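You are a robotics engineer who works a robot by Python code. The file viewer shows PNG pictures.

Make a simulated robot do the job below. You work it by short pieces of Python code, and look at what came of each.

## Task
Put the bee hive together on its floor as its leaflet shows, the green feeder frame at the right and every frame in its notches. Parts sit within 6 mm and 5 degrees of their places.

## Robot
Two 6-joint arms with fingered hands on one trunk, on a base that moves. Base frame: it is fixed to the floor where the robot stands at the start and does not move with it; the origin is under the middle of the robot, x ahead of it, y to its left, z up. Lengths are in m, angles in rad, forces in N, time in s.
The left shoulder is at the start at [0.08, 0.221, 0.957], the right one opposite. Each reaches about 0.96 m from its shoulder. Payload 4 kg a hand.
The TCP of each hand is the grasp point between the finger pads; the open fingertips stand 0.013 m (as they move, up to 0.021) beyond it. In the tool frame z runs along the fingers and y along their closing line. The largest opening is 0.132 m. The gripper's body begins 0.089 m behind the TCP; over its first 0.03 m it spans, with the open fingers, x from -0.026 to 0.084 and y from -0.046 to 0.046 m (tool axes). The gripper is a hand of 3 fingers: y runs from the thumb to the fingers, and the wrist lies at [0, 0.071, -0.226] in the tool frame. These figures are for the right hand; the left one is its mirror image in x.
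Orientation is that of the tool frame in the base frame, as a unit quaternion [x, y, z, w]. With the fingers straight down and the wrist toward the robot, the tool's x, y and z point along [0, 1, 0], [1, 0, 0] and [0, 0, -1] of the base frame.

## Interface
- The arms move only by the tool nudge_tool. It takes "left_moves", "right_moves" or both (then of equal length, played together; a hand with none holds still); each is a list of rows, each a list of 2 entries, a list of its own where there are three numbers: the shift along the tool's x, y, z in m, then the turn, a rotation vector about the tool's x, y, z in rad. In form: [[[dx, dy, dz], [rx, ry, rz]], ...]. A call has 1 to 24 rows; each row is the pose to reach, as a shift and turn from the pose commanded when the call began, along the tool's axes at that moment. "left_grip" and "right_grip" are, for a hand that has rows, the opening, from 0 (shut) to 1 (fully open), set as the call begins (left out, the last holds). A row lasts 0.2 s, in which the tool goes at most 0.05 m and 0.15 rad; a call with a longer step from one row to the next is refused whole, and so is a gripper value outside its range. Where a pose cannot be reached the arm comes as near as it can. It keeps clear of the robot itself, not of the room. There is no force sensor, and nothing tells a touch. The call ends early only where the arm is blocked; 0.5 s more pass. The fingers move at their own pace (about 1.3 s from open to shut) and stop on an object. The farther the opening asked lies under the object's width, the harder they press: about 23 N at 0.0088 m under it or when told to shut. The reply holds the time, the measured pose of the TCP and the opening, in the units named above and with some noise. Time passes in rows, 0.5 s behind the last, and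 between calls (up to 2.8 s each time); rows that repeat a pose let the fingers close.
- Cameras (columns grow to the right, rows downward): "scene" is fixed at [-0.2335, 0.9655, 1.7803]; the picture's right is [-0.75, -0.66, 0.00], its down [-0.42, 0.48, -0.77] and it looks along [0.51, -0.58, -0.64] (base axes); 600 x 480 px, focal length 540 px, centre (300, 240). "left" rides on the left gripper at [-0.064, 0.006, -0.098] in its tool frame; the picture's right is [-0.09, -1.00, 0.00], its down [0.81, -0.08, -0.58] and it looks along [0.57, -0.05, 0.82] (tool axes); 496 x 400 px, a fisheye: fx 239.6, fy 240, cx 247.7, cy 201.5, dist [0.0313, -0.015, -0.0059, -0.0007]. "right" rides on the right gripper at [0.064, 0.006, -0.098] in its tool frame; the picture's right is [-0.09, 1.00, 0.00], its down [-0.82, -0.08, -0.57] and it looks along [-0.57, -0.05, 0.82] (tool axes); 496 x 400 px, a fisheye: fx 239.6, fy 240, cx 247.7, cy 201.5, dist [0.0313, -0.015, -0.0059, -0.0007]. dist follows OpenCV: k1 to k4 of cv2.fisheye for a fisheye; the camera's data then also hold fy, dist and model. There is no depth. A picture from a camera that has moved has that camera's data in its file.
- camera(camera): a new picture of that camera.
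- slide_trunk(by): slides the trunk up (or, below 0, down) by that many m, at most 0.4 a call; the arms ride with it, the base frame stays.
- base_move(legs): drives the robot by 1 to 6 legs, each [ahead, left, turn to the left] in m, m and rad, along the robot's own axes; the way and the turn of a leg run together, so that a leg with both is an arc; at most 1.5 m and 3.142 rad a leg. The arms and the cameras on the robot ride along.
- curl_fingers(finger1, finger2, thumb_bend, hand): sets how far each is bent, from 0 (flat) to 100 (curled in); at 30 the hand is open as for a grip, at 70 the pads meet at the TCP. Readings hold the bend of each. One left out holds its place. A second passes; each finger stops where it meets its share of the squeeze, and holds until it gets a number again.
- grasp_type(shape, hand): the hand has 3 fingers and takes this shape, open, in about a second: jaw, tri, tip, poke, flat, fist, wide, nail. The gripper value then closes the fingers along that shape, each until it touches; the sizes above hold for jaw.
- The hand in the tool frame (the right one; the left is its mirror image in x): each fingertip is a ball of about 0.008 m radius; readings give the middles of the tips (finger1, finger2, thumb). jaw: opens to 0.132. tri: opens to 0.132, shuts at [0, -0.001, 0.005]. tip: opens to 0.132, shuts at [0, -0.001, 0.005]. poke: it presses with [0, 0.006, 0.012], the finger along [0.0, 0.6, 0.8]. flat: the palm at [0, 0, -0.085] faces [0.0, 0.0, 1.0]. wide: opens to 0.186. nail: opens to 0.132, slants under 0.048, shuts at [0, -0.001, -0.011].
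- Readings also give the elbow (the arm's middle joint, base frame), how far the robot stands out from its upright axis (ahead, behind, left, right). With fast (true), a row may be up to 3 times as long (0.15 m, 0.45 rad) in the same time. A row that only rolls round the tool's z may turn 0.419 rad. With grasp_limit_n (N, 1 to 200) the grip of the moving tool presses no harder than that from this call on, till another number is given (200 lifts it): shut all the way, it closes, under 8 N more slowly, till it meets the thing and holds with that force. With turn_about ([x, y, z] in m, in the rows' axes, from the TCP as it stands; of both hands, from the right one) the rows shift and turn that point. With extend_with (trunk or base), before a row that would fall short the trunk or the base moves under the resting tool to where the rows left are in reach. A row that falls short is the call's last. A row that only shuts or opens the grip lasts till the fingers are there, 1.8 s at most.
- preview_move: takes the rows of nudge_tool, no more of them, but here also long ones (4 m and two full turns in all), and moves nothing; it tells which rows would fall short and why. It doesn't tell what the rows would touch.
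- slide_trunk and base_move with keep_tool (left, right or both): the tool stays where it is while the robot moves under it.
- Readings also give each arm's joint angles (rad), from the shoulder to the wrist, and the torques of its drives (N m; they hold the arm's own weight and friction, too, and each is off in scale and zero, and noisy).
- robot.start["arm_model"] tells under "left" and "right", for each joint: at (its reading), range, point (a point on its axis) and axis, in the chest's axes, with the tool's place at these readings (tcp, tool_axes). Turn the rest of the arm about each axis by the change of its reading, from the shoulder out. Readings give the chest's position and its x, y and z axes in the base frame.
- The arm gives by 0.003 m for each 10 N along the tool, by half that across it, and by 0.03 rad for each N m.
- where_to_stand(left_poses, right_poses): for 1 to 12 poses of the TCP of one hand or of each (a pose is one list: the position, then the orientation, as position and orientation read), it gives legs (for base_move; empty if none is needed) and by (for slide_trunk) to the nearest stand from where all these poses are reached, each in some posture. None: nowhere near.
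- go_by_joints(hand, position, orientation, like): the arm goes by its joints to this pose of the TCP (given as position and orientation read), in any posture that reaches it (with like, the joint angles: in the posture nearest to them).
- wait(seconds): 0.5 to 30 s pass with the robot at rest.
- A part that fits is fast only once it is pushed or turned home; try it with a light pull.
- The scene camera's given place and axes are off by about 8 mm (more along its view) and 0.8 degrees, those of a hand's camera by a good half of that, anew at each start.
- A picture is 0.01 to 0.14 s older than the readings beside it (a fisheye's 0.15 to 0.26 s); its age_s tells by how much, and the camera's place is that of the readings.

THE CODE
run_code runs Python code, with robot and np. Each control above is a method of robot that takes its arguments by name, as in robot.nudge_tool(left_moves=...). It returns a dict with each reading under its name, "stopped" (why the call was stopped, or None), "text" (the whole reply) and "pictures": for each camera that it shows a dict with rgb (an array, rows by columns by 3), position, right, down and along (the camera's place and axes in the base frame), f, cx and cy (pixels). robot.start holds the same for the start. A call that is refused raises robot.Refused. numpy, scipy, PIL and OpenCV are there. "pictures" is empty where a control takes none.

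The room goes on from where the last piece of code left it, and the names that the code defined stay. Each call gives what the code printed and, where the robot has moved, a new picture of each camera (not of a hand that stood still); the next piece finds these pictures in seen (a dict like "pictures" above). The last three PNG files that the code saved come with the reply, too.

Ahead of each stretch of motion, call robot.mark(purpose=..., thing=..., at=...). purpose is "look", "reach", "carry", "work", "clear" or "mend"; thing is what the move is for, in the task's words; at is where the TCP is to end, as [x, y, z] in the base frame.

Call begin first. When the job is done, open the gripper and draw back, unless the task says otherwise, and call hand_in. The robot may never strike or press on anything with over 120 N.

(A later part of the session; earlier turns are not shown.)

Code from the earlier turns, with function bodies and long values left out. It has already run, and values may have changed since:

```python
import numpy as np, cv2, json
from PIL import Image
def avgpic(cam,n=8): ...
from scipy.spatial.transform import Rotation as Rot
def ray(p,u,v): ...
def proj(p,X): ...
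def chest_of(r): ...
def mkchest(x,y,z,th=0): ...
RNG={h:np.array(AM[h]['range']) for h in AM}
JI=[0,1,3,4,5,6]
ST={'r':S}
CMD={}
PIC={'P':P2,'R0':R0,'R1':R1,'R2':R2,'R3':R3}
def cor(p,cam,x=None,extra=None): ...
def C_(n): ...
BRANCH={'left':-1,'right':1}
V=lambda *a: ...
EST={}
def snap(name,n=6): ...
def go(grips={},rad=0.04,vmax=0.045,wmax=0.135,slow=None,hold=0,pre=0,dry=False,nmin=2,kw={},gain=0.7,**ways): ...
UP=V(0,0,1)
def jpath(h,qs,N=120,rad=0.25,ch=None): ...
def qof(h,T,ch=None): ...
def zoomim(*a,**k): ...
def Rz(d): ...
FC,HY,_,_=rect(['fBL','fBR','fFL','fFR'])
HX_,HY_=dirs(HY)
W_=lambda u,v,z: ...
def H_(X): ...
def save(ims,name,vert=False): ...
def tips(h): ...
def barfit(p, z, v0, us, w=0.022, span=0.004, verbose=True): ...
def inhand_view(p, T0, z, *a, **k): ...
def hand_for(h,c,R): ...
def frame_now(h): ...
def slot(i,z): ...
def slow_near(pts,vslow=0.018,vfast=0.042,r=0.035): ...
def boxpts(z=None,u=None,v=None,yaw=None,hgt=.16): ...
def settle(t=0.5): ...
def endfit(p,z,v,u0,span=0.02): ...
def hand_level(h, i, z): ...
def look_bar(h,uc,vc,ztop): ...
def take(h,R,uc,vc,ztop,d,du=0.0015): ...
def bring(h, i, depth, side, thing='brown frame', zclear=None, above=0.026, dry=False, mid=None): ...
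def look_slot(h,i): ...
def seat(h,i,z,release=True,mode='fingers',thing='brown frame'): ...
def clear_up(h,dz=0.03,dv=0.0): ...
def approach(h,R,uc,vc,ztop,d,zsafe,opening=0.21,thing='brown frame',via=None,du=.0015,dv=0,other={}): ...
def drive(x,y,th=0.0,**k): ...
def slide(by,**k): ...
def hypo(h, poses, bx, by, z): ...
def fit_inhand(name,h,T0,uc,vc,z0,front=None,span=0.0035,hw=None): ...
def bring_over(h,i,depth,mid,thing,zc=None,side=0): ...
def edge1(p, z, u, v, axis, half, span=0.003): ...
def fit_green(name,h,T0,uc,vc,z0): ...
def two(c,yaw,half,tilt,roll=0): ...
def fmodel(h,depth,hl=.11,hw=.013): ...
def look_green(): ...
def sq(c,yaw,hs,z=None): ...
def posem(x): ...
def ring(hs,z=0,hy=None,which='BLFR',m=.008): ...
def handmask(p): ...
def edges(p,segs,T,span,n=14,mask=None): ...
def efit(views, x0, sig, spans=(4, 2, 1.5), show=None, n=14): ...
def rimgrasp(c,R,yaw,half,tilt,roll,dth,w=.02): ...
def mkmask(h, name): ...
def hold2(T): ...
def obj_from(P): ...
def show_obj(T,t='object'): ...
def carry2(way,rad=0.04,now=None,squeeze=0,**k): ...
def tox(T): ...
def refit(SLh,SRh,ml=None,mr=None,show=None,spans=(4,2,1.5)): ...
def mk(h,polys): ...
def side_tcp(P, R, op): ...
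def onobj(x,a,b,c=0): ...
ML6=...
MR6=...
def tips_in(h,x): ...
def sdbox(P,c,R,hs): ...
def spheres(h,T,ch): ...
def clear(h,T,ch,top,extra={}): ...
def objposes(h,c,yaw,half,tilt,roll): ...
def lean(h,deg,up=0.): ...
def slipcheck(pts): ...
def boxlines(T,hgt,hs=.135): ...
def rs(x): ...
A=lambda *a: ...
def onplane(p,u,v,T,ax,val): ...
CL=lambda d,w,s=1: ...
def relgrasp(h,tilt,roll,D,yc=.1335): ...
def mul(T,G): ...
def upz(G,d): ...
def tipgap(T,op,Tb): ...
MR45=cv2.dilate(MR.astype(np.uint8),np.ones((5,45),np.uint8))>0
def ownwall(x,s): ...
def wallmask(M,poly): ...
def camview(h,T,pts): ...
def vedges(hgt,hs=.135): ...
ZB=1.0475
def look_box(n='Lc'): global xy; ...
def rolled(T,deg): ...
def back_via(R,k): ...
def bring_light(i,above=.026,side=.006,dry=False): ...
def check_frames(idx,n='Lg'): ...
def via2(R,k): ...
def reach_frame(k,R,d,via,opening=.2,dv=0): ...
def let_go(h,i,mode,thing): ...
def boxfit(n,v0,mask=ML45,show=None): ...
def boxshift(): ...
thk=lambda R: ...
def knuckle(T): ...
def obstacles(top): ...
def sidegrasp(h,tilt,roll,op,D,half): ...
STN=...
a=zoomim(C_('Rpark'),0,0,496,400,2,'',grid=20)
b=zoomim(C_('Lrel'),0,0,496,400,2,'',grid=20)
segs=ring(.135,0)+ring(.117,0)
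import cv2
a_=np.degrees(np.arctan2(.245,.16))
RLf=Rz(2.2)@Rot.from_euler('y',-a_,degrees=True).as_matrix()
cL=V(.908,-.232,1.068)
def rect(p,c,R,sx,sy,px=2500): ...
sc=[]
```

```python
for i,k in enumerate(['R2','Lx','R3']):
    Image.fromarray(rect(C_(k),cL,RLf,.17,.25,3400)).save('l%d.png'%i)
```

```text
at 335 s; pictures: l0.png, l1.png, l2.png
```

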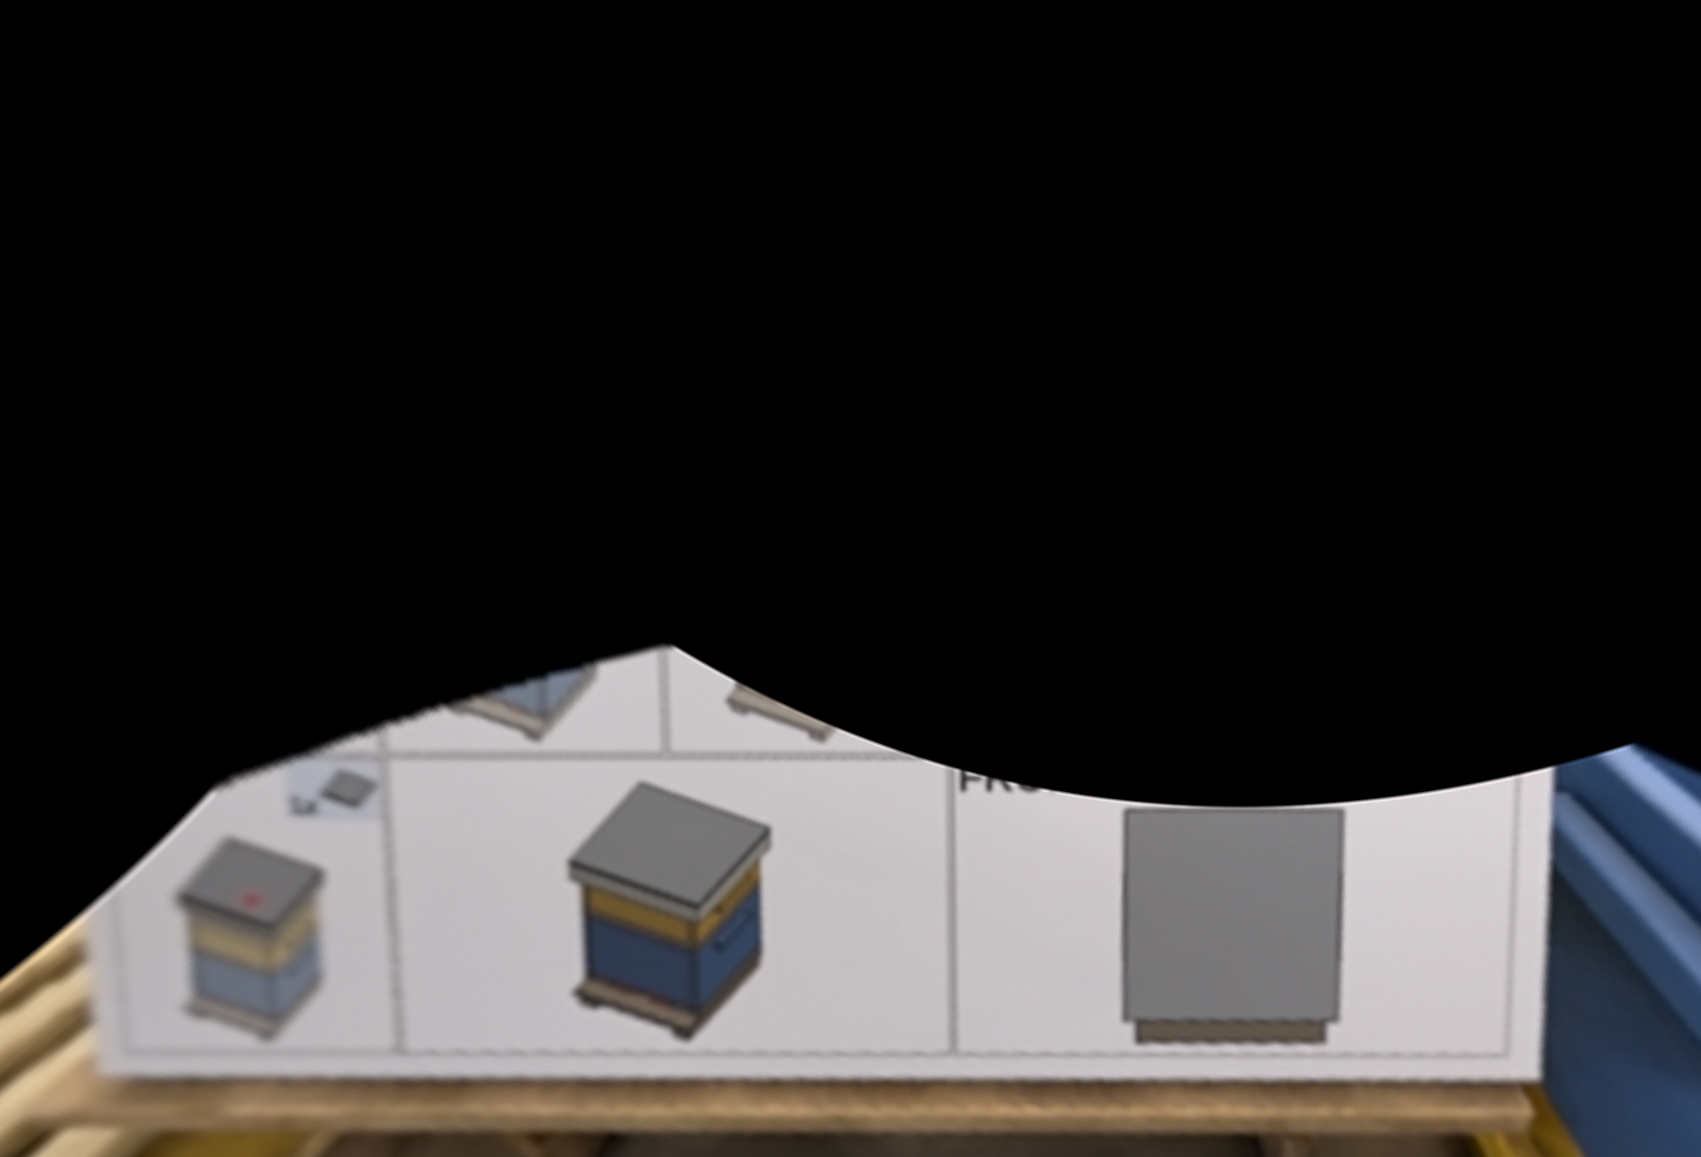

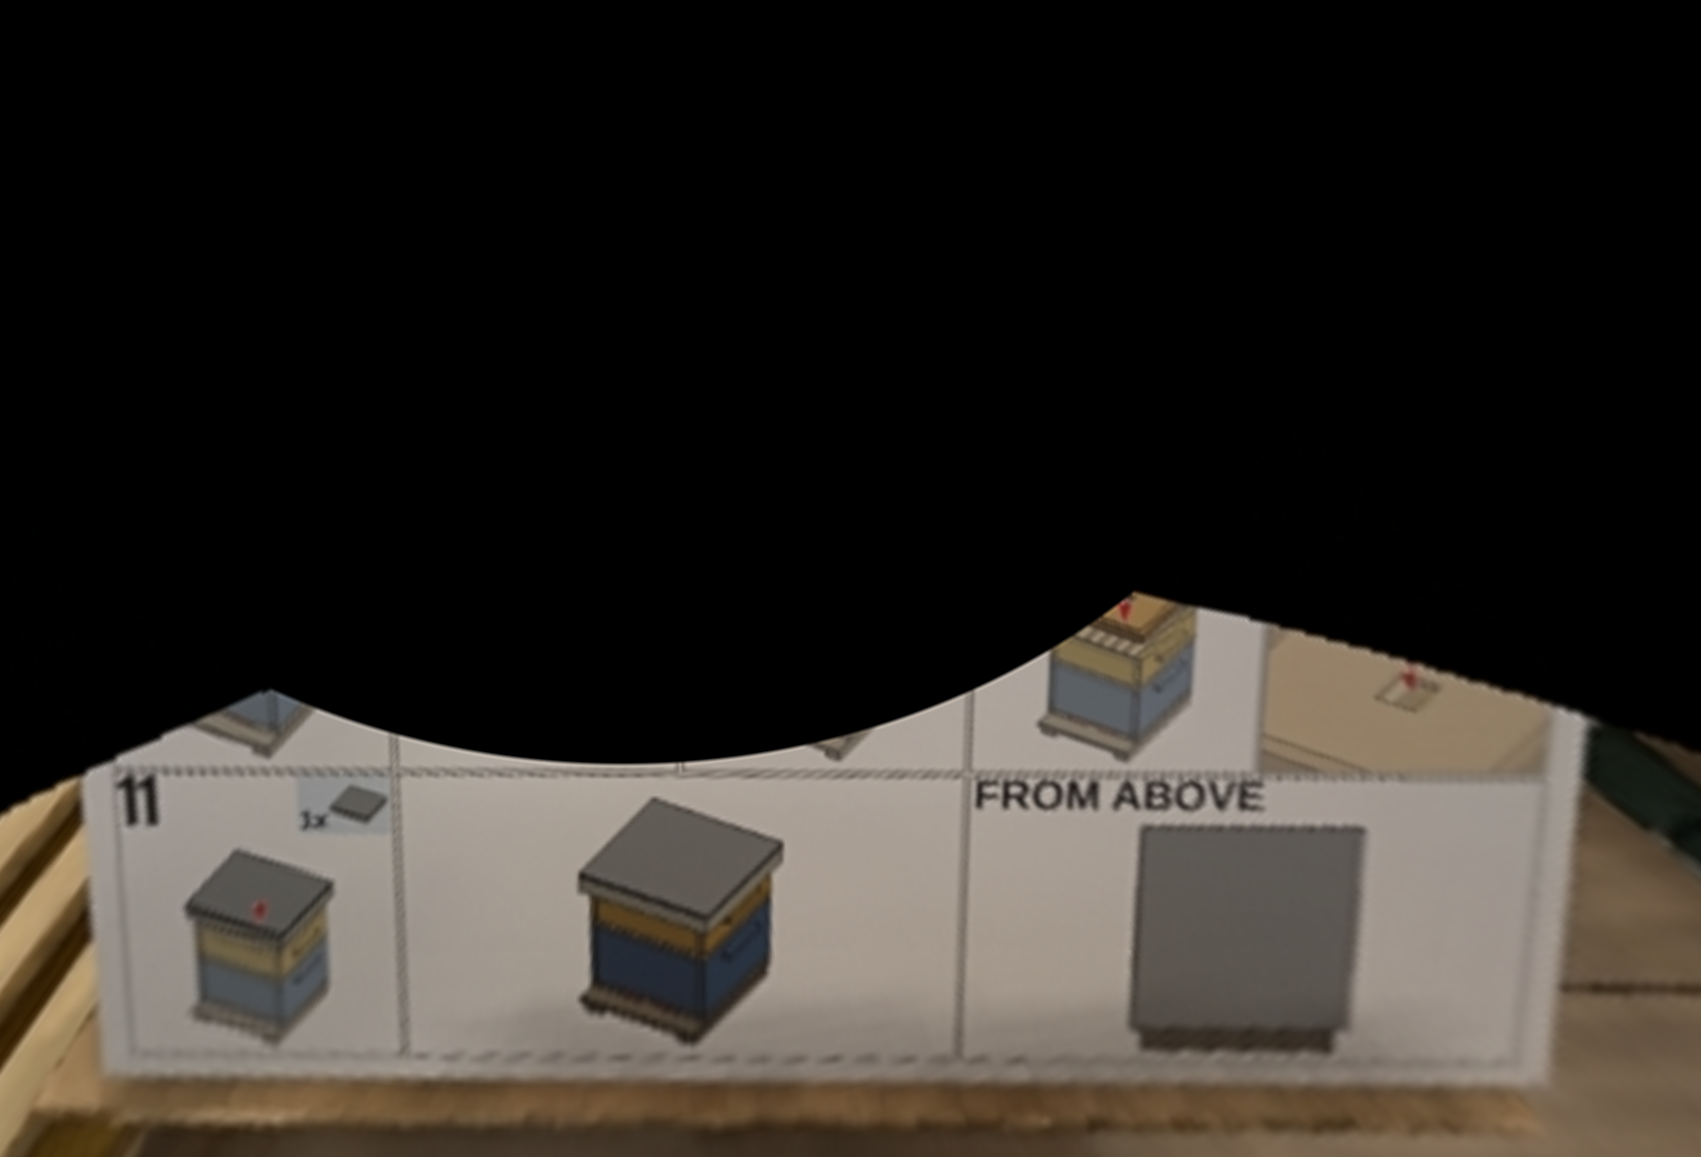

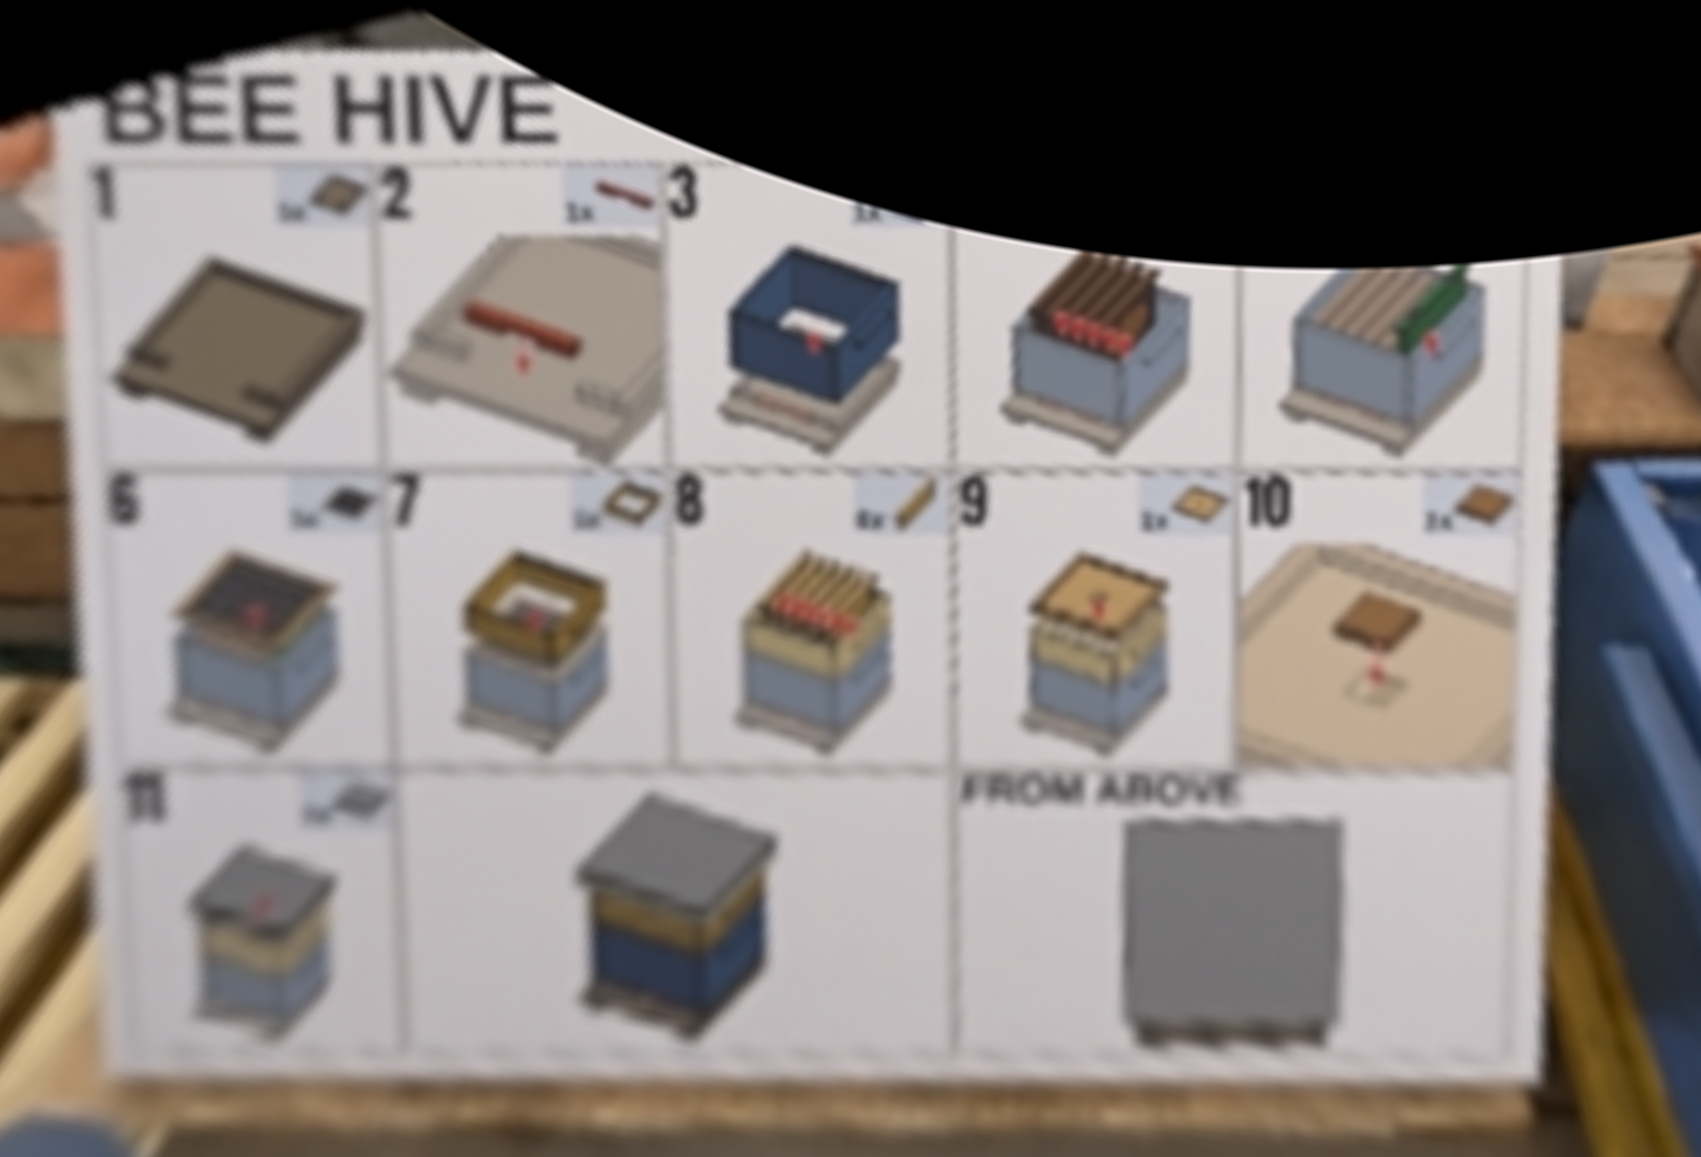

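```python
print(STN if 'STN' in globals() else None); print(BRANCH, ZB, RNG, JI)
TC0=(V(.5829,-.6156,.821),Rz(2.25)); TC1=(W_(.0025,.0005,ZB+.026),Rz(HY))
def scan(TA,TB,Gs,bxs,bys,zs,top,via=[]):
    out=[]
    for bx in bxs:
        for by in bys:
            best={}
            for nm,Ts in (('A',[TA]),('B',[TB]+via)):
                b=(-9,None)
                for z in zs:
                    ch=mkchest(bx,by,z); m=9
                    for h,G in Gs.items():
                        for T in Ts:
                            c=clear(h,mul(T,G),ch,top)
                            if c is None: m=-9; break
                            m=min(m,c['m'],(c['q4']-.45)*.6,*[c[k]*10 for k in (('hive','cleat','leaflet','shelf') if nm=='A' else ('leaflet','shelf'))])
                    if m>b[0]: b=(round(m,2),round(z,2))
                best[nm]=b
            out.append((min(best['A'][0],best['B'][0]),round(bx,3),round(by,3),best))
    return sorted(out,key=lambda o:-o[0])
import time; t0=time.time()
for tl,tr in [(24,18),(30,18),(30,24),(36,24)]:
    Gs={'left':sidegrasp('left',tl,2,.62,.013,.135),'right':sidegrasp('right',tr,3,.62,.013,.135)}
    print(tl,tr,scan(TC0,TC1,Gs,[.06,.10,.14,.18],[-.465,-.43],np.arange(1.15,1.59,.04),ZB)[:3],round(time.time()-t0))
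```

```text
[(array([ 0.5835, -0.6216,  0.818 ]), array([[ 0.9992, -0.0401,  0.    ],
       [ 0.0401,  0.9992,  0.    ],
       [ 0.    ,  0.    ,  1.    ]])), (array([ 0.5835, -0.6216,  0.898 ]), array([[ 0.9992, -0.0401,  0.    ],
       [ 0.0401,  0.9992,  0.    ],
       [ 0.    ,  0.    ,  1.    ]])), (array([ 0.5835, -0.6216,  0.978 ]), array([[ 0.9992, -0.0401,  0.    ],
       [ 0.0401,  0.9992,  0.    ],
       [ 0.    ,  0.    ,  1.    ]])), (array([ 0.61  , -0.6   ,  1.0935]), array([[ 0.9994, -0.0334,  0.    ],
       [ 0.0334,  0.9994,  0.    ],
       [ 0.    ,  0.    ,  1.    ]])), (array([ 0.6663, -0.4735,  1.0985]), array([[ 0.9994, -0.0334,  0.    ],
       [ 0.0334,  0.9994,  0.    ],
       [ 0.    ,  0.    ,  1.    ]])), (array([ 0.6597, -0.2736,  1.0985]), array([[ 0.9994, -0.0334,  0.    ],
       [ 0.0334,  0.9994,  0.    ],
       [ 0.    ,  0.    ,  1.    ]])), (array([ 0.6597, -0.2736,  1.0735]), array([[ 0.9994, -0.0334,  0.    ],
       [ 0.0334,  0.9994,  0.    ],
       [ 0.    ,  0.    ,  1.    ]]))]
{'left': -1, 'right': 1} 1.0475 {'left': array([[-1.8675,  1.8675],
       [-1.1519,  2.1642],
       [ 0.    ,  0.    ],
       [ 0.0349,  2.5656],
       [-2.8623,  2.8623],
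       [-2.0071,  2.0071],
       [-3.002 ,  3.002 ]]), 'right': array([[-1.8675,  1.8675],
       [-1.1519,  2.1642],
       [ 0.    ,  0.    ],
       [ 0.0349,  2.5656],
       [-2.8623,  2.8623],
       [-2.0071,  2.0071],
       [-3.002 ,  3.002 ]])} [0, 1, 3, 4, 5, 6]
24 18 [(-0.03, 0.06, -0.465, {'A': (-0.03, np.float64(1.19)), 'B': (0.32, np.float64(1.59))}), (-0.03, 0.06, -0.43, {'A': (-0.03, np.float64(1.23)), 'B': (0.34, np.float64(1.59))}), (-0.03, 0.1, -0.465, {'A': (-0.03, np.float64(1.23)), 'B': (0.29, np.float64(1.59))})] 1
30 18 [(0.16, 0.06, -0.465, {'A': (0.16, np.float64(1.31)), 'B': (0.32, np.float64(1.59))}), (0.16, 0.06, -0.43, {'A': (0.16, np.float64(1.35)), 'B': (0.34, np.float64(1.59))}), (0.16, 0.1, -0.465, {'A': (0.16, np.float64(1.31)), 'B': (0.29, np.float64(1.59))})] 2
30 24 [(0.16, 0.06, -0.465, {'A': (0.16, np.float64(1.27)), 'B': (0.29, np.float64(1.59))}), (0.16, 0.06, -0.43, {'A': (0.16, np.float64(1.31)), 'B': (0.32, np.float64(1.59))}), (0.16, 0.1, -0.465, {'A': (0.16, np.float64(1.31)), 'B': (0.25, np.float64(1.59))})] 3
36 24 [(0.32, 0.06, -0.43, {'A': (0.34, np.float64(1.39)), 'B': (0.32, np.float64(1.59))}), (0.29, 0.06, -0.465, {'A': (0.34, np.float64(1.35)), 'B': (0.29, np.float64(1.59))}), (0.29, 0.1, -0.43, {'A': (0.34, np.float64(1.43)), 'B': (0.29, np.float64(1.59))})] 4
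at 335 s; pictures: none, as the robot has not moved
```

```python
def scan1(Ts,Gs,bxs,bys,zs,top,nA=3):
    out=[]
    for bx in bxs:
        for by in bys:
            for z in zs:
                ch=mkchest(bx,by,z); m=9; w=None
                for h,G in Gs.items():
                    for i,T in enumerate(Ts):
                        c=clear(h,mul(T,G),ch,top)
                        if c is None: m=-9; break
                        mm=min(c['m'],(c['q4']-.45)*.6,*[c[k]*10 for k in (('hive','cleat','leaflet','shelf') if i<nA else ('leaflet','shelf'))])
                        if mm<m: m=mm; w=(h,i,c)
                    if m<-1: break
                out.append((round(float(m),2),round(float(bx),3),round(float(by),3),round(float(z),2),w))
    return sorted(out,key=lambda o:-o[0])
Ts=[TC0,(TC0[0]+UP*.08,TC0[1]),(TC0[0]+UP*.16,TC0[1]),(V(.60,-.60,1.10),Rz(HY)),(TC1[0]+UP*.025,TC1[1]),TC1]
for tl,tr in [(33,18),(33,24),(36,18),(36,12)]:
    Gs={'left':sidegrasp('left',tl,2,.62,.012,.135),'right':sidegrasp('right',tr,3,.62,.0115,.135)}
    print(tl,tr); [print('  ',o) for o in scan1(Ts,Gs,[.06,.10,.14,.18,.22],[-.465,-.43,-.39],np.arange(1.42,1.59,.02),ZB)[:3]]
```

```text
33 18
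   (0.21, 0.06, -0.465, 1.58, ('right', 3, {'hive': 0.285, 'cleat': 0.286, 'leaflet': 0.38, 'shelf': 0.393, 'm': 0.21, 'q4': 1.86}))
   (0.18, 0.1, -0.465, 1.58, ('right', 3, {'hive': 0.285, 'cleat': 0.286, 'leaflet': 0.38, 'shelf': 0.393, 'm': 0.18, 'q4': 1.97}))
   (0.17, 0.06, -0.465, 1.56, ('right', 3, {'hive': 0.285, 'cleat': 0.286, 'leaflet': 0.38, 'shelf': 0.393, 'm': 0.17, 'q4': 1.9}))
33 24
   (0.24, 0.06, -0.465, 1.56, ('right', 3, {'hive': 0.283, 'cleat': 0.285, 'leaflet': 0.389, 'shelf': 0.401, 'm': 0.24, 'q4': 1.95}))
   (0.23, 0.1, -0.465, 1.58, ('right', 4, {'hive': 0.107, 'cleat': 0.131, 'leaflet': 0.251, 'shelf': 0.283, 'm': 0.23, 'q4': 1.67}))
   (0.22, 0.06, -0.465, 1.58, ('left', 0, {'hive': 0.025, 'cleat': 0.089, 'leaflet': 0.244, 'shelf': 0.237, 'm': 0.78, 'q4': 0.81}))
36 18
   (0.21, 0.06, -0.465, 1.58, ('right', 3, {'hive': 0.285, 'cleat': 0.286, 'leaflet': 0.38, 'shelf': 0.393, 'm': 0.21, 'q4': 1.86}))
   (0.18, 0.1, -0.465, 1.58, ('right', 3, {'hive': 0.285, 'cleat': 0.286, 'leaflet': 0.38, 'shelf': 0.393, 'm': 0.18, 'q4': 1.97}))
   (0.17, 0.06, -0.465, 1.56, ('right', 3, {'hive': 0.285, 'cleat': 0.286, 'leaflet': 0.38, 'shelf': 0.393, 'm': 0.17, 'q4': 1.9}))
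36 12
   (0.14, 0.06, -0.465, 1.58, ('right', 3, {'hive': 0.287, 'cleat': 0.286, 'leaflet': 0.369, 'shelf': 0.385, 'm': 0.14, 'q4': 1.8}))
   (0.11, 0.1, -0.465, 1.58, ('right', 3, {'hive': 0.287, 'cleat': 0.286, 'leaflet': 0.369, 'shelf': 0.385, 'm': 0.11, 'q4': 1.92}))
   (0.1, 0.06, -0.465, 1.56, ('right', 3, {'hive': 0.287, 'cleat': 0.286, 'leaflet': 0.369, 'shelf': 0.385, 'm': 0.1, 'q4': 1.84}))
at 335 s; pictures: none, as the robot has not moved
```

```python
robot.mark(purpose='clear',thing='light frame',at=[0.658,-0.178,1.11])
c=CMD['left']; go(left=[(c[0]+UP*.05,c[1])],vmax=0.025,gain=0.5)
GC={'left':sidegrasp('left',33,2,.62,.012,.135),'right':sidegrasp('right',24,3,.62,.0115,.135)}
robot.mark(purpose='reach',thing='crown board',at=[float(v) for v in mul(TC0,GC['left'])[0].round(3)])
drive(0.092,-0.452)
for h in GC:
    T=mul(TC0,GC[h]); print(h,EST[h][0],T[0],qof(h,(T[0]+UP*.06,T[1])).round(2),np.round(ST['r'][h+'_joint angles'],2))
```

```text
t 336.4 rows 3 stopped None chest z 1.5762
   left [ 0.6569 -0.1781  1.1076] err mm [-1.3 -0.4 -2. ] deg [ 0.03  0.06 -0.28] w 0.0259 q [-0.92  0.18  0.    1.85  0.29 -1.45  2.54]
base [0.0904, -0.4498, 0.003] stopped None []
left [ 0.4586 -0.6308  1.1075] [ 0.5754 -0.5213  0.8149] [-0.65  0.01  0.    1.24  0.63 -0.46  1.58] [-0.92  0.19  0.    1.85  0.29 -1.45  2.54]
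right [ 0.4643 -1.0948  1.1462] [ 0.5834 -0.7103  0.8167] [ 0.36 -0.03  0.    1.34 -2.29  1.39 -2.33] [ 1.11  0.14  0.    1.95 -2.44  1.7  -1.71]
at 340 s; pictures: scene, right, left
```

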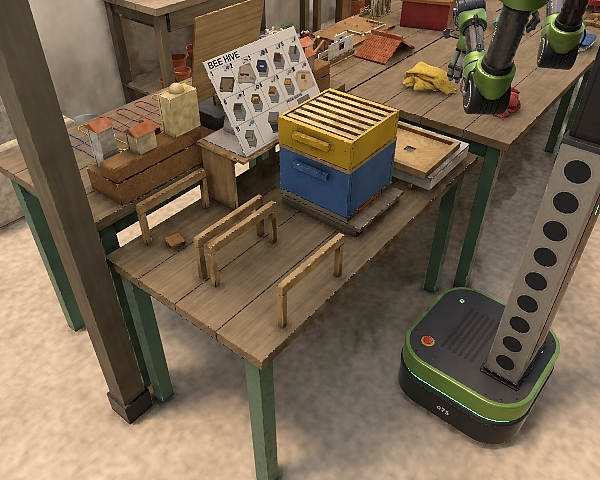

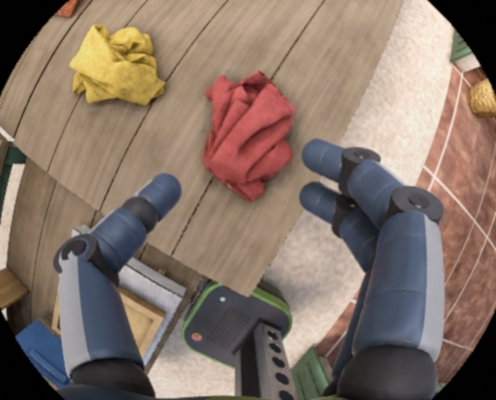

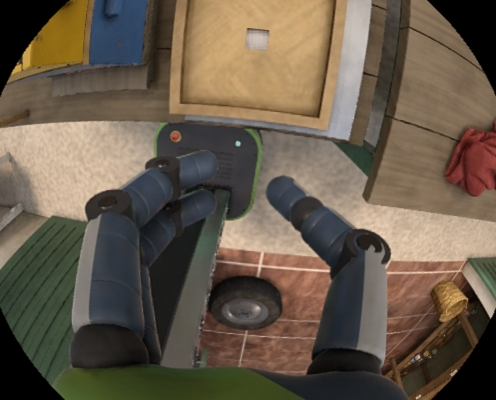

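```python
PIC['S340']=cor(avgpic('scene',12),'scene'); snap('Lc0')
x=efit([(C_('Lc0'),ring(.135,0)+ring(.117,0))],[.583,-.616,.821,2.25,0,0],[.02,.02,.02,5,1,1],spans=(4,2,1.5),show=900)
PRE={h:(mul(TC0,GC[h])[0]+UP*.05+HY_*(.004 if h=='left' else -.004),mul(TC0,GC[h])[1]) for h in GC}
paths={h:jpath(h,[np.array(ST['r'][h+'_joint angles']),qof(h,(PRE[h][0]+UP*.05,PRE[h][1])),qof(h,PRE[h])]) for h in GC}
rows=go(**paths,dry=True)
ch=chest_of(ST['r'])
for i in range(len(rows['left'])):
    print(i,rows['left'][i][0].round(3),rows['right'][i][0].round(3),clear('left',rows['left'][i],ch,ZB))
```

```text
px res by edge [(1, 10, -0.1), (2, 14, 0.16), (3, 12, 0.16), (5, 10, 0.1), (6, 14, -0.14), (7, 12, -0.09)]
 pose [ 0.5829 -0.6174  0.8208] hive [ -85.2 -341.1  820.8] yaw-HY 0.11 roll 0.11 pitch -0.27
 check left min margin 0.50 at 0/14 lowest elbow [ 0.1905 -0.251   1.2034]
 check right min margin 0.32 at 0/14 lowest elbow [ 0.1881 -0.6831  1.2012]
rows 14 every row is in reach
0 [ 0.461 -0.631  1.102] [ 0.473 -1.085  1.139] {'hive': 0.228, 'cleat': 0.27, 'leaflet': 0.428, 'shelf': 0.427, 'm': 0.5, 'q4': 1.84}
1 [ 0.472 -0.629  1.088] [ 0.493 -1.065  1.123] {'hive': 0.224, 'cleat': 0.257, 'leaflet': 0.415, 'shelf': 0.414, 'm': 0.55, 'q4': 1.81}
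2 [ 0.485 -0.626  1.07 ] [ 0.518 -1.038  1.103] {'hive': 0.213, 'cleat': 0.241, 'leaflet': 0.398, 'shelf': 0.395, 'm': 0.63, 'q4': 1.77}
3 [ 0.498 -0.621  1.051] [ 0.54  -1.007  1.082] {'hive': 0.199, 'cleat': 0.224, 'leaflet': 0.38, 'shelf': 0.377, 'm': 0.7, 'q4': 1.73}
4 [ 0.511 -0.615  1.033] [ 0.558 -0.975  1.062] {'hive': 0.181, 'cleat': 0.205, 'leaflet': 0.362, 'shelf': 0.359, 'm': 0.78, 'q4': 1.69}
5 [ 0.523 -0.607  1.015] [ 0.574 -0.941  1.041] {'hive': 0.163, 'cleat': 0.185, 'leaflet': 0.344, 'shelf': 0.341, 'm': 0.85, 'q4': 1.66}
6 [ 0.534 -0.597  0.997] [ 0.585 -0.906  1.02 ] {'hive': 0.139, 'cleat': 0.165, 'leaflet': 0.327, 'shelf': 0.323, 'm': 0.93, 'q4': 1.62}
7 [ 0.544 -0.585  0.98 ] [ 0.593 -0.869  1.   ] {'hive': 0.116, 'cleat': 0.146, 'leaflet': 0.31, 'shelf': 0.306, 'm': 0.99, 'q4': 1.58}
8 [ 0.554 -0.571  0.963] [ 0.597 -0.832  0.98 ] {'hive': 0.093, 'cleat': 0.127, 'leaflet': 0.294, 'shelf': 0.289, 'm': 1.03, 'q4': 1.54}
9 [ 0.562 -0.555  0.946] [ 0.597 -0.794  0.959] {'hive': 0.071, 'cleat': 0.108, 'leaflet': 0.28, 'shelf': 0.275, 'm': 1.07, 'q4': 1.5}
10 [ 0.569 -0.537  0.93 ] [ 0.593 -0.757  0.939] {'hive': 0.053, 'cleat': 0.087, 'leaflet': 0.268, 'shelf': 0.262, 'm': 1.11, 'q4': 1.46}
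11 [ 0.574 -0.523  0.908] [ 0.587 -0.724  0.914] {'hive': 0.036, 'cleat': 0.07, 'leaflet': 0.257, 'shelf': 0.251, 'm': 1.13, 'q4': 1.39}
12 [ 0.576 -0.519  0.881] [ 0.585 -0.714  0.884] {'hive': 0.025, 'cleat': 0.067, 'leaflet': 0.249, 'shelf': 0.243, 'm': 1.15, 'q4': 1.28}
13 [ 0.575 -0.517  0.865] [ 0.584 -0.714  0.867] {'hive': 0.024, 'cleat': 0.067, 'leaflet': 0.246, 'shelf': 0.239, 'm': 1.17, 'q4': 1.2}
at 340 s; pictures: scene, a.png
```

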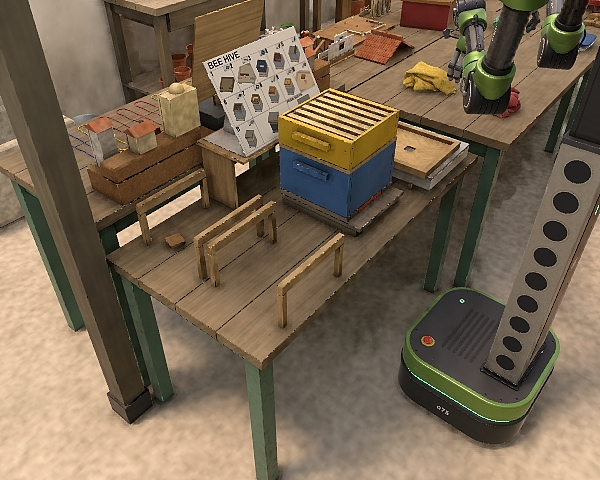

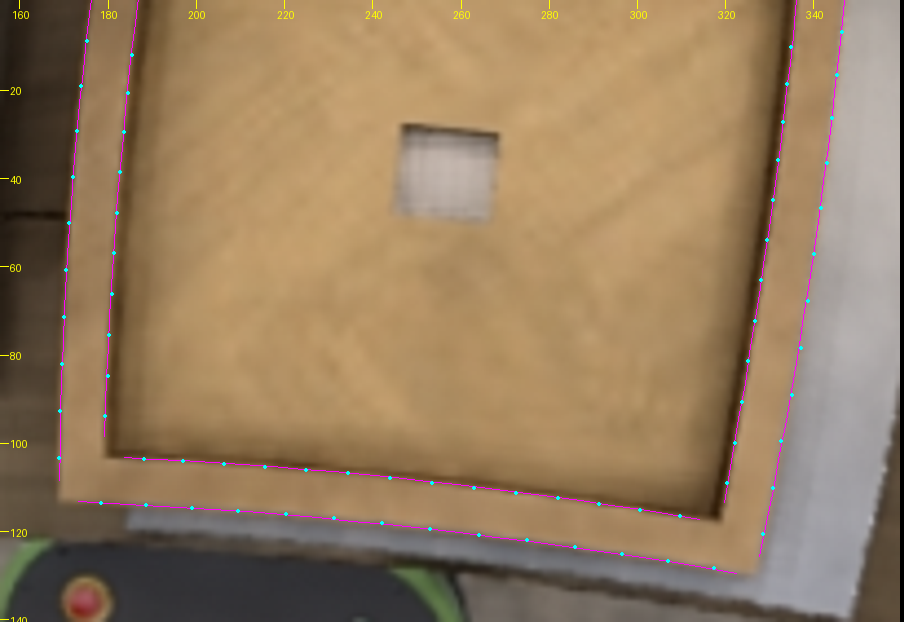

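```python
TC0=(V(.5829,-.6165,.821),Rz(2.15))
PRE={h:(mul(TC0,GC[h])[0]+UP*.045+HY_*(.004 if h=='left' else -.004),mul(TC0,GC[h])[1]) for h in GC}
paths={h:jpath(h,[np.array(ST['r'][h+'_joint angles']),qof(h,(PRE[h][0]+UP*.055,PRE[h][1])),qof(h,PRE[h])]) for h in GC}
robot.mark(purpose='reach',thing='crown board',at=[float(v) for v in PRE['left'][0].round(3)])
go(**paths,grips={'left':.62,'right':.62})
snap('Lc1'); snap('Rc1'); x0=tox(TC0)
print(ST['r']['left_fingertips'],ST['r']['right_fingertips'])
xl=efit([(C_('Lc1'),ring(.135,0)+ring(.117,0),ML6)],x0,[.02,.02,.02,5,2,2],show=950); im=np.array(Image.open('a.png'))
xr=efit([(C_('Rc1'),ring(.135,0)+ring(.117,0),MR6)],x0,[.02,.02,.02,5,2,2],show=950); save([im,np.array(Image.open('a.png'))],'a.png')
print(tips_in('left',xl),tips_in('right',xr))
```

```text
t 343.6 rows 14 stopped None chest z 1.5762
   left [ 0.5756 -0.5176  0.86  ] err mm [0.2 0.6 0.1] deg [-0.26 -0.05 -0.17] w 0.0825 q [-0.65  0.02  0.    1.19  0.7  -0.43  1.5 ]
   right [ 0.5831 -0.7118  0.8626] err mm [-0.2  3.4  0.9] deg [-0.03 -0.32  0.03] w 0.0802 q [ 0.37 -0.02  0.    1.29 -2.28  1.37 -2.38]
[[-0.0121, 0.0482, 0.0047], [0.0123, 0.0478, 0.0063], [-0.0002, -0.0504, 0.0037]] [[0.0125, 0.0488, 0.0044], [-0.0128, 0.0483, 0.0052], [0.0004, -0.0495, 0.0038]]
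   px res by edge [(0, 14, 0.1), (1, 10, 0.11), (2, 6, -0.2), (3, 13, 0.1), (4, 14, -0.04), (5, 14, -0.13), (6, 6, 0.05), (7, 12, -0.1)]
 pose [ 0.5808 -0.6151  0.8202] hive [ -87.3 -338.7  820.2] yaw-HY 0.16 roll -0.10 pitch -0.08
   px res by edge [(0, 9, 0.12), (1, 8, -0.27), (2, 8, -0.23), (3, 9, -0.01), (4, 14, -0.09), (5, 8, 0.3), (6, 8, 0.12), (7, 14, -0.0)]
 pose [ 0.5823 -0.6159  0.821 ] hive [ -85.7 -339.6  821. ] yaw-HY 0.35 roll -0.13 pitch 0.01
[[12.1, 145.6, 41.0], [-7.5, 145.1, 26.4], [-0.4, 47.1, 38.5]] [[11.2, -144.4, 40.1], [-11.5, -143.8, 29.0], [-2.0, -46.3, 40.5]]
at 344 s; pictures: scene, right, left, a.png
```

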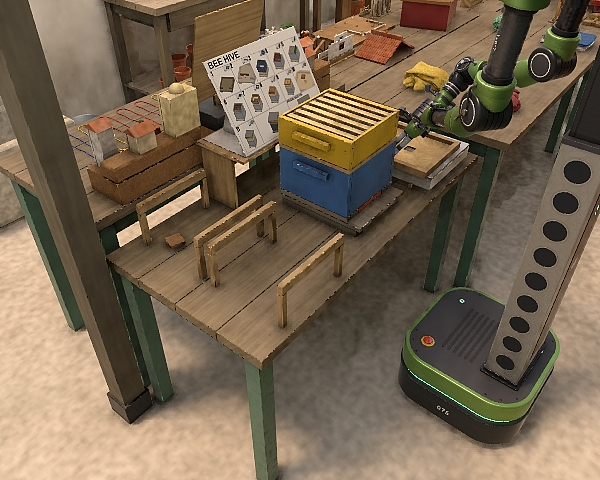

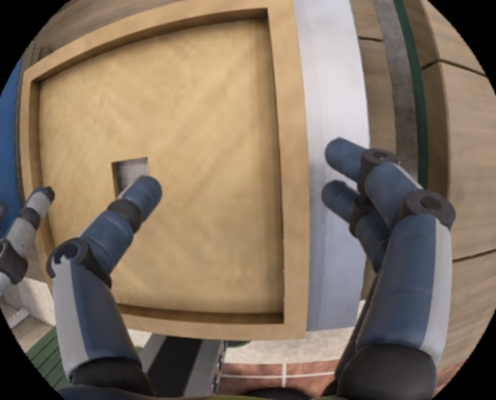

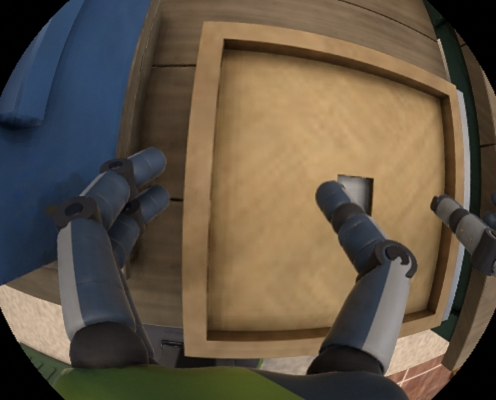

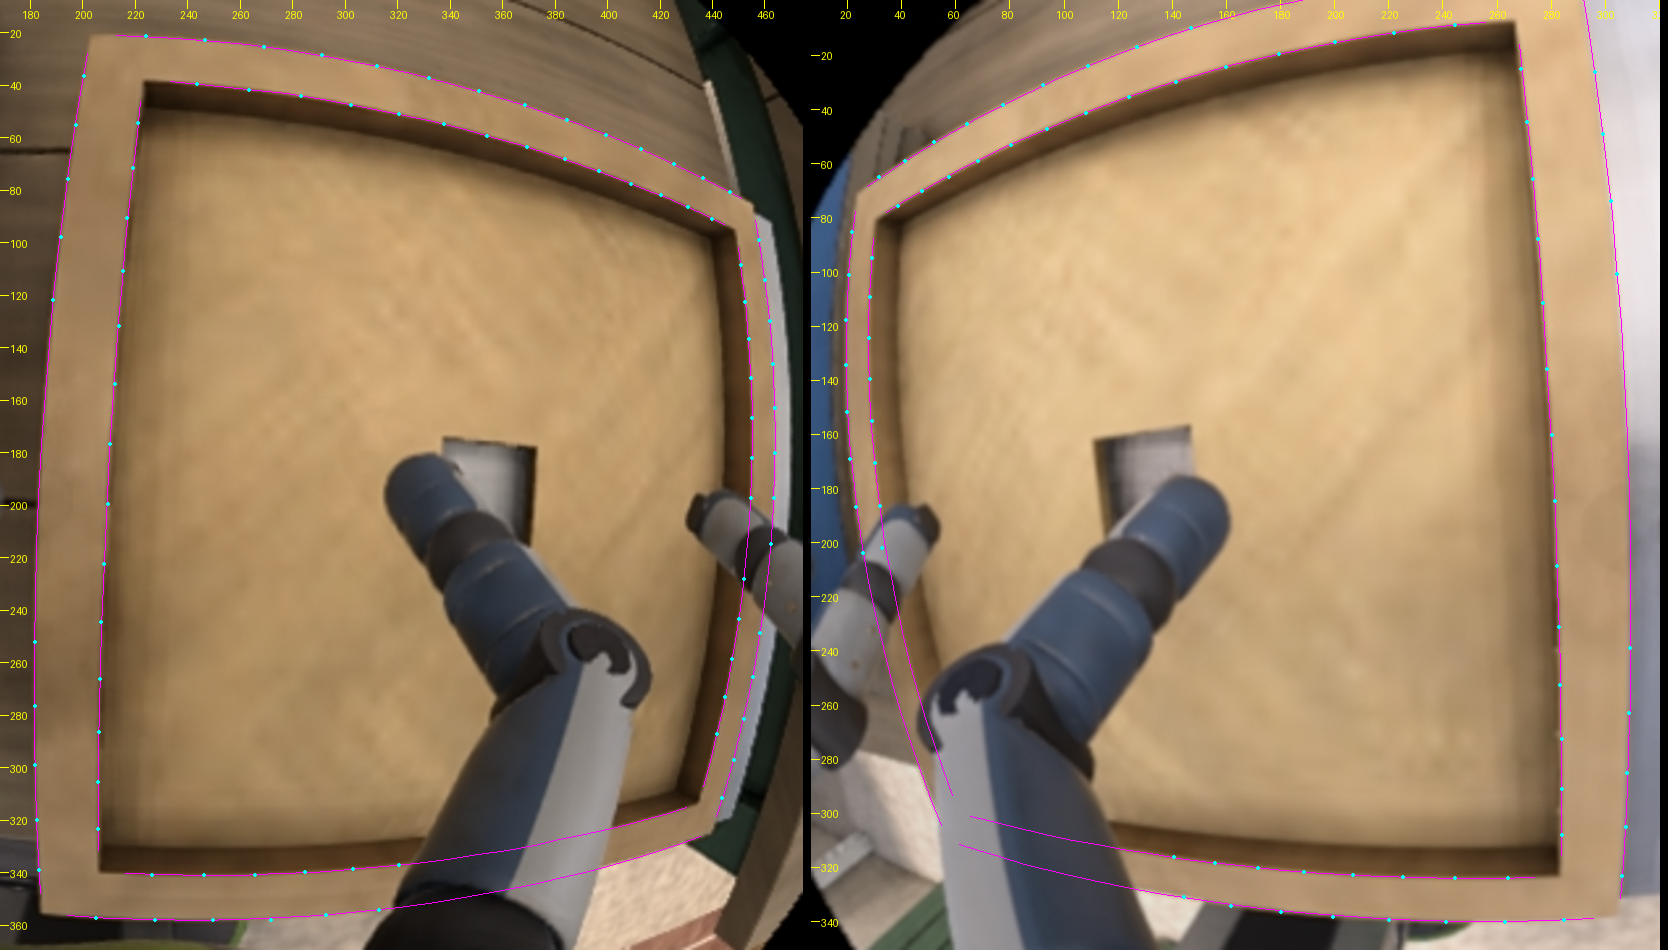

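```python
def inobj(p,x,u,v,z):
    c,R=posem(x); o,d=ray(p,u,v); o=R.T@(o-c); d=R.T@d; return o+d*(z-o[2])/d[2]
ims=[]
for nm,x,box in (('Lc1',xl,(320,160,395,235)),('Rc1',xr,(95,145,170,220))):
    c,R=posem(x); L=[]
    for z in (-.018,):
        L+=[(c+R@A_,c+R@B_) for A_,B_ in ring(.018,z,m=0)]
    ims.append(zoomim(C_(nm),*box,10,'',lines=L,grid=10))
save(ims,'a.png')
ims=[]
for nm,x,box in (('Lc1',xl,(400,60,480,140)),('Rc1',xr,(10,55,90,135))):
    c,R=posem(x); L=[]
    for z in (0,-.016,):
        L+=[(c+R@A_,c+R@B_) for A_,B_ in ring(.117,z,m=0)]
    ims.append(zoomim(C_(nm),*box,10,'',lines=L,grid=10,gain=1.5))
save(ims,'b.png')
```

```text
at 344 s; pictures: a.png, b.png
```

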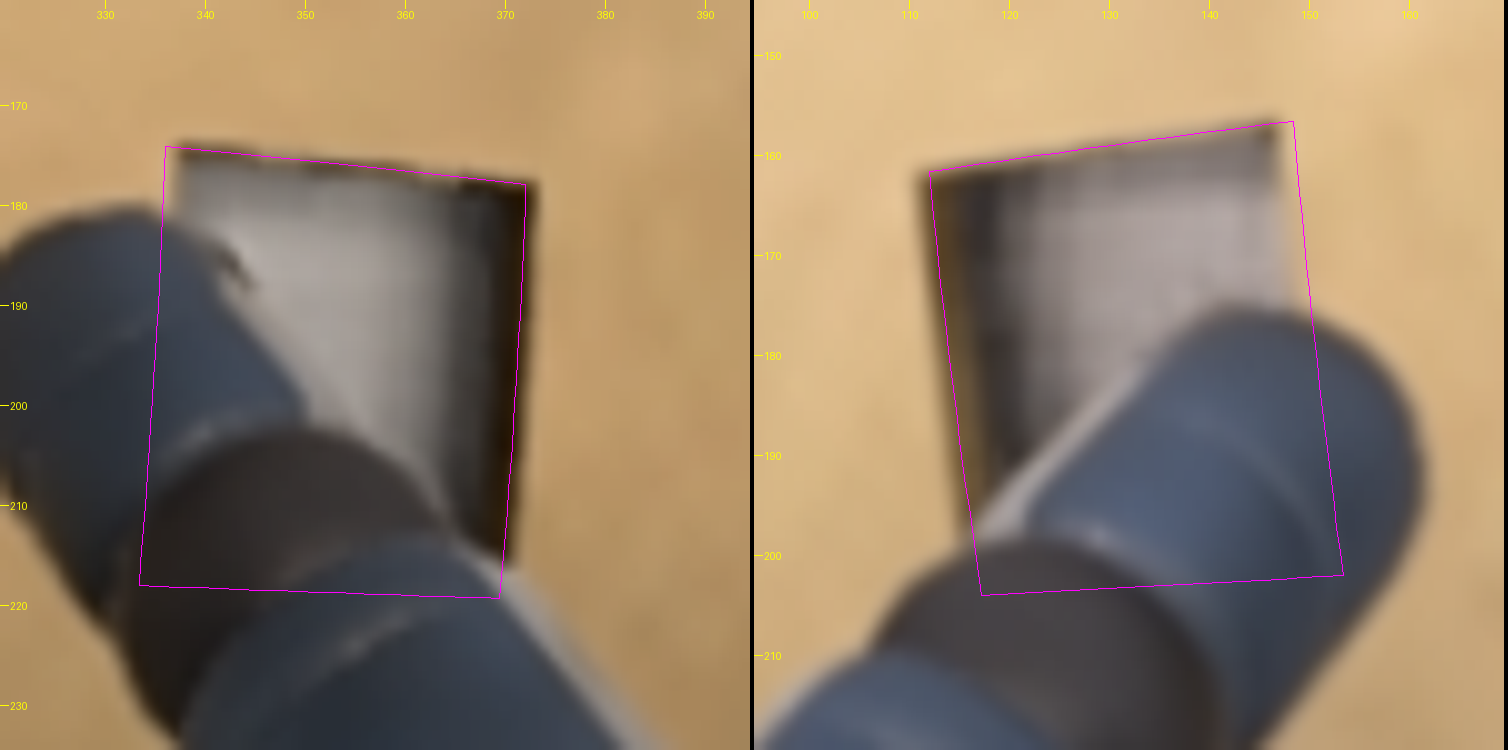

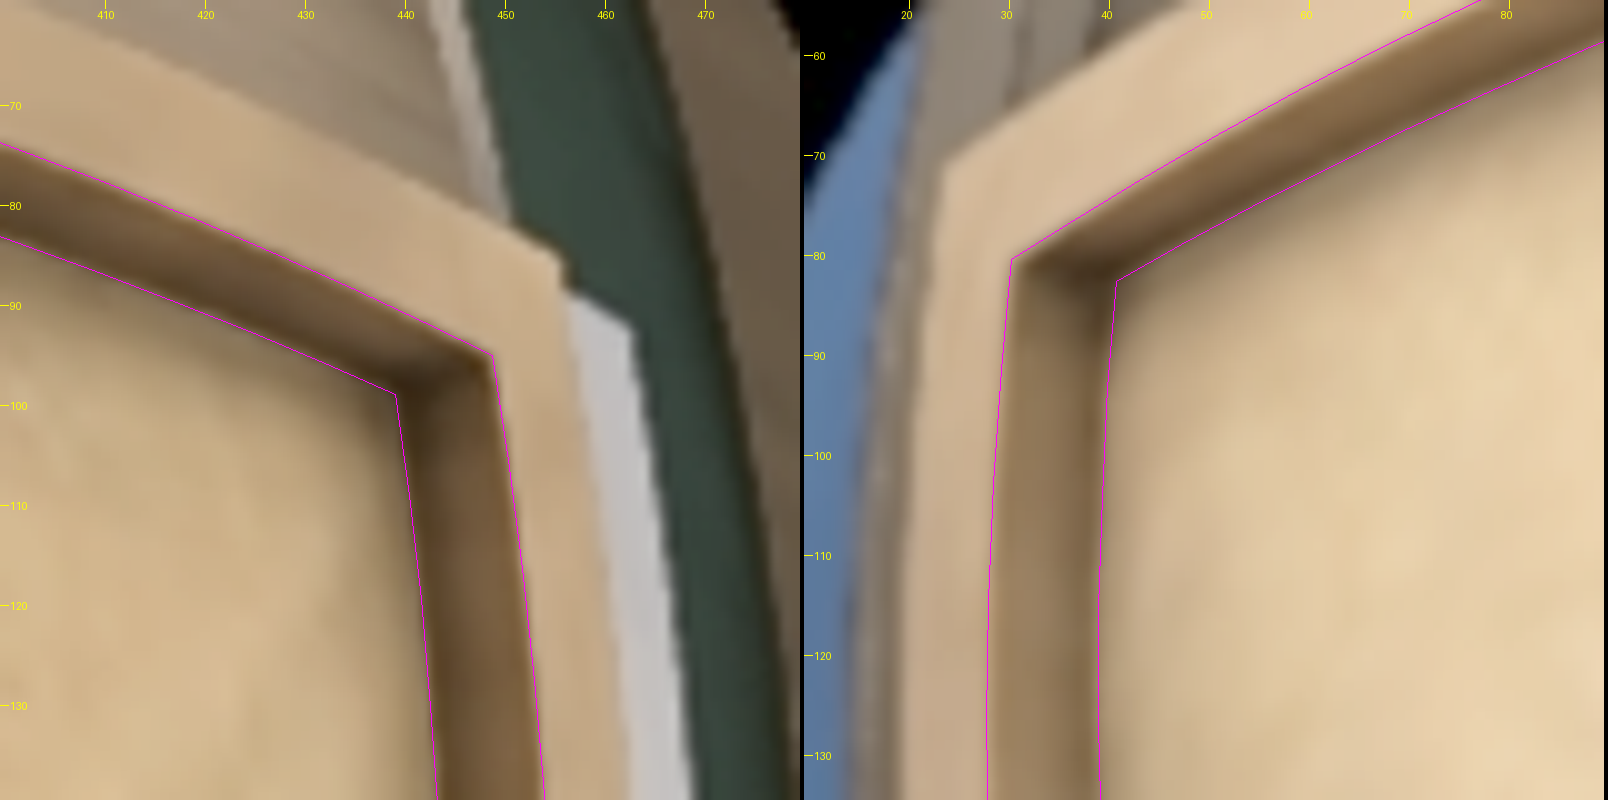

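```python
def lev(x): return V(*x[:3]),Rz(x[3])
GC={'left':sidegrasp('left',33,3.2,.62,.0118,.135+.0035),'right':sidegrasp('right',24,3,.62,.0115,.135+.0035)}
TG={'left':mul(lev(xl),GC['left']),'right':mul(lev(xr),GC['right'])}
print(clear('left',TG['left'],chest_of(ST['r']),ZB),{h:(CMD[h][0]-EST[h][0]).round(4) for h in TG})
robot.mark(purpose='reach',thing='crown board',at=[float(v) for v in TG['left'][0].round(3)])
go(**{h:[(TG[h][0]+UP*.02,TG[h][1]),TG[h]] for h in TG},vmax=0.016,rad=.01)
settle()
snap('Lc2'); snap('Rc2')
xl=efit([(C_('Lc2'),ring(.135,0)+ring(.117,0),ML6)],xl,[.02,.02,.02,5,2,2],show=950); im=np.array(Image.open('a.png'))
xr=efit([(C_('Rc2'),ring(.135,0)+ring(.117,0),MR6)],xr,[.02,.02,.02,5,2,2],show=950); save([im,np.array(Image.open('a.png'))],'a.png')
print(tips_in('left',xl),tips_in('right',xr)); TQ0={h:np.array(ST['r'][h+'_joint torques']) for h in TG}; print(TQ0)
```

```text
{'hive': 0.023, 'cleat': 0.085, 'leaflet': 0.245, 'shelf': 0.238, 'm': 0.91, 'q4': 0.95} {'left': array([-0.0001, -0.0002, -0.    ]), 'right': array([ 0.0001, -0.001 , -0.0003])}
t 344.9 rows 4 stopped None chest z 1.5771
   left [ 0.5718 -0.516   0.8154] err mm [-1.   1.2  0.2] deg [ 0.12 -0.    0.08] w 0.0825 q [-0.64  0.09  0.    0.95  1.07 -0.33  1.1 ]
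   right [ 0.5815 -0.714   0.8167] err mm [-1.5  0.1  0. ] deg [-0.27  0.13 -0.1 ] w 0.0802 q [ 0.37  0.05  0.    1.07 -2.26  1.27 -2.49]
   px res by edge [(0, 8, 0.11), (1, 9, 0.01), (2, 2, -0.13), (3, 6, 0.17), (4, 11, -0.08), (5, 14, -0.02), (6, 2, -0.02), (7, 12, -0.11)]
 pose [ 0.5815 -0.615   0.8203] hive [ -86.5 -338.6  820.3] yaw-HY 0.19 roll -0.18 pitch -0.23
   px res by edge [(0, 1, 0.62), (1, 1, -0.1), (2, 7, -0.33), (3, 9, -0.02), (4, 5, -0.0), (5, 1, 0.75), (6, 6, 0.17), (7, 12, -0.03)]
 pose [ 0.583  -0.6167  0.8202] hive [ -85.1 -340.3  820.2] yaw-HY 0.29 roll -0.25 pitch 0.56
[[8.1, 147.1, -3.9], [-11.6, 146.7, -18.4], [-5.3, 48.7, -5.4]] [[9.0, -145.7, -5.0], [-13.7, -145.2, -16.1], [-4.3, -47.6, -4.8]]
{'left': array([-2.98, 15.81,  0.44,  6.63,  0.33, -0.11, -0.31]), 'right': array([-1.13,  9.25, -0.12,  6.16,  0.19,  0.4 ,  0.05])}
at 345 s; pictures: scene, right, left, a.png
```

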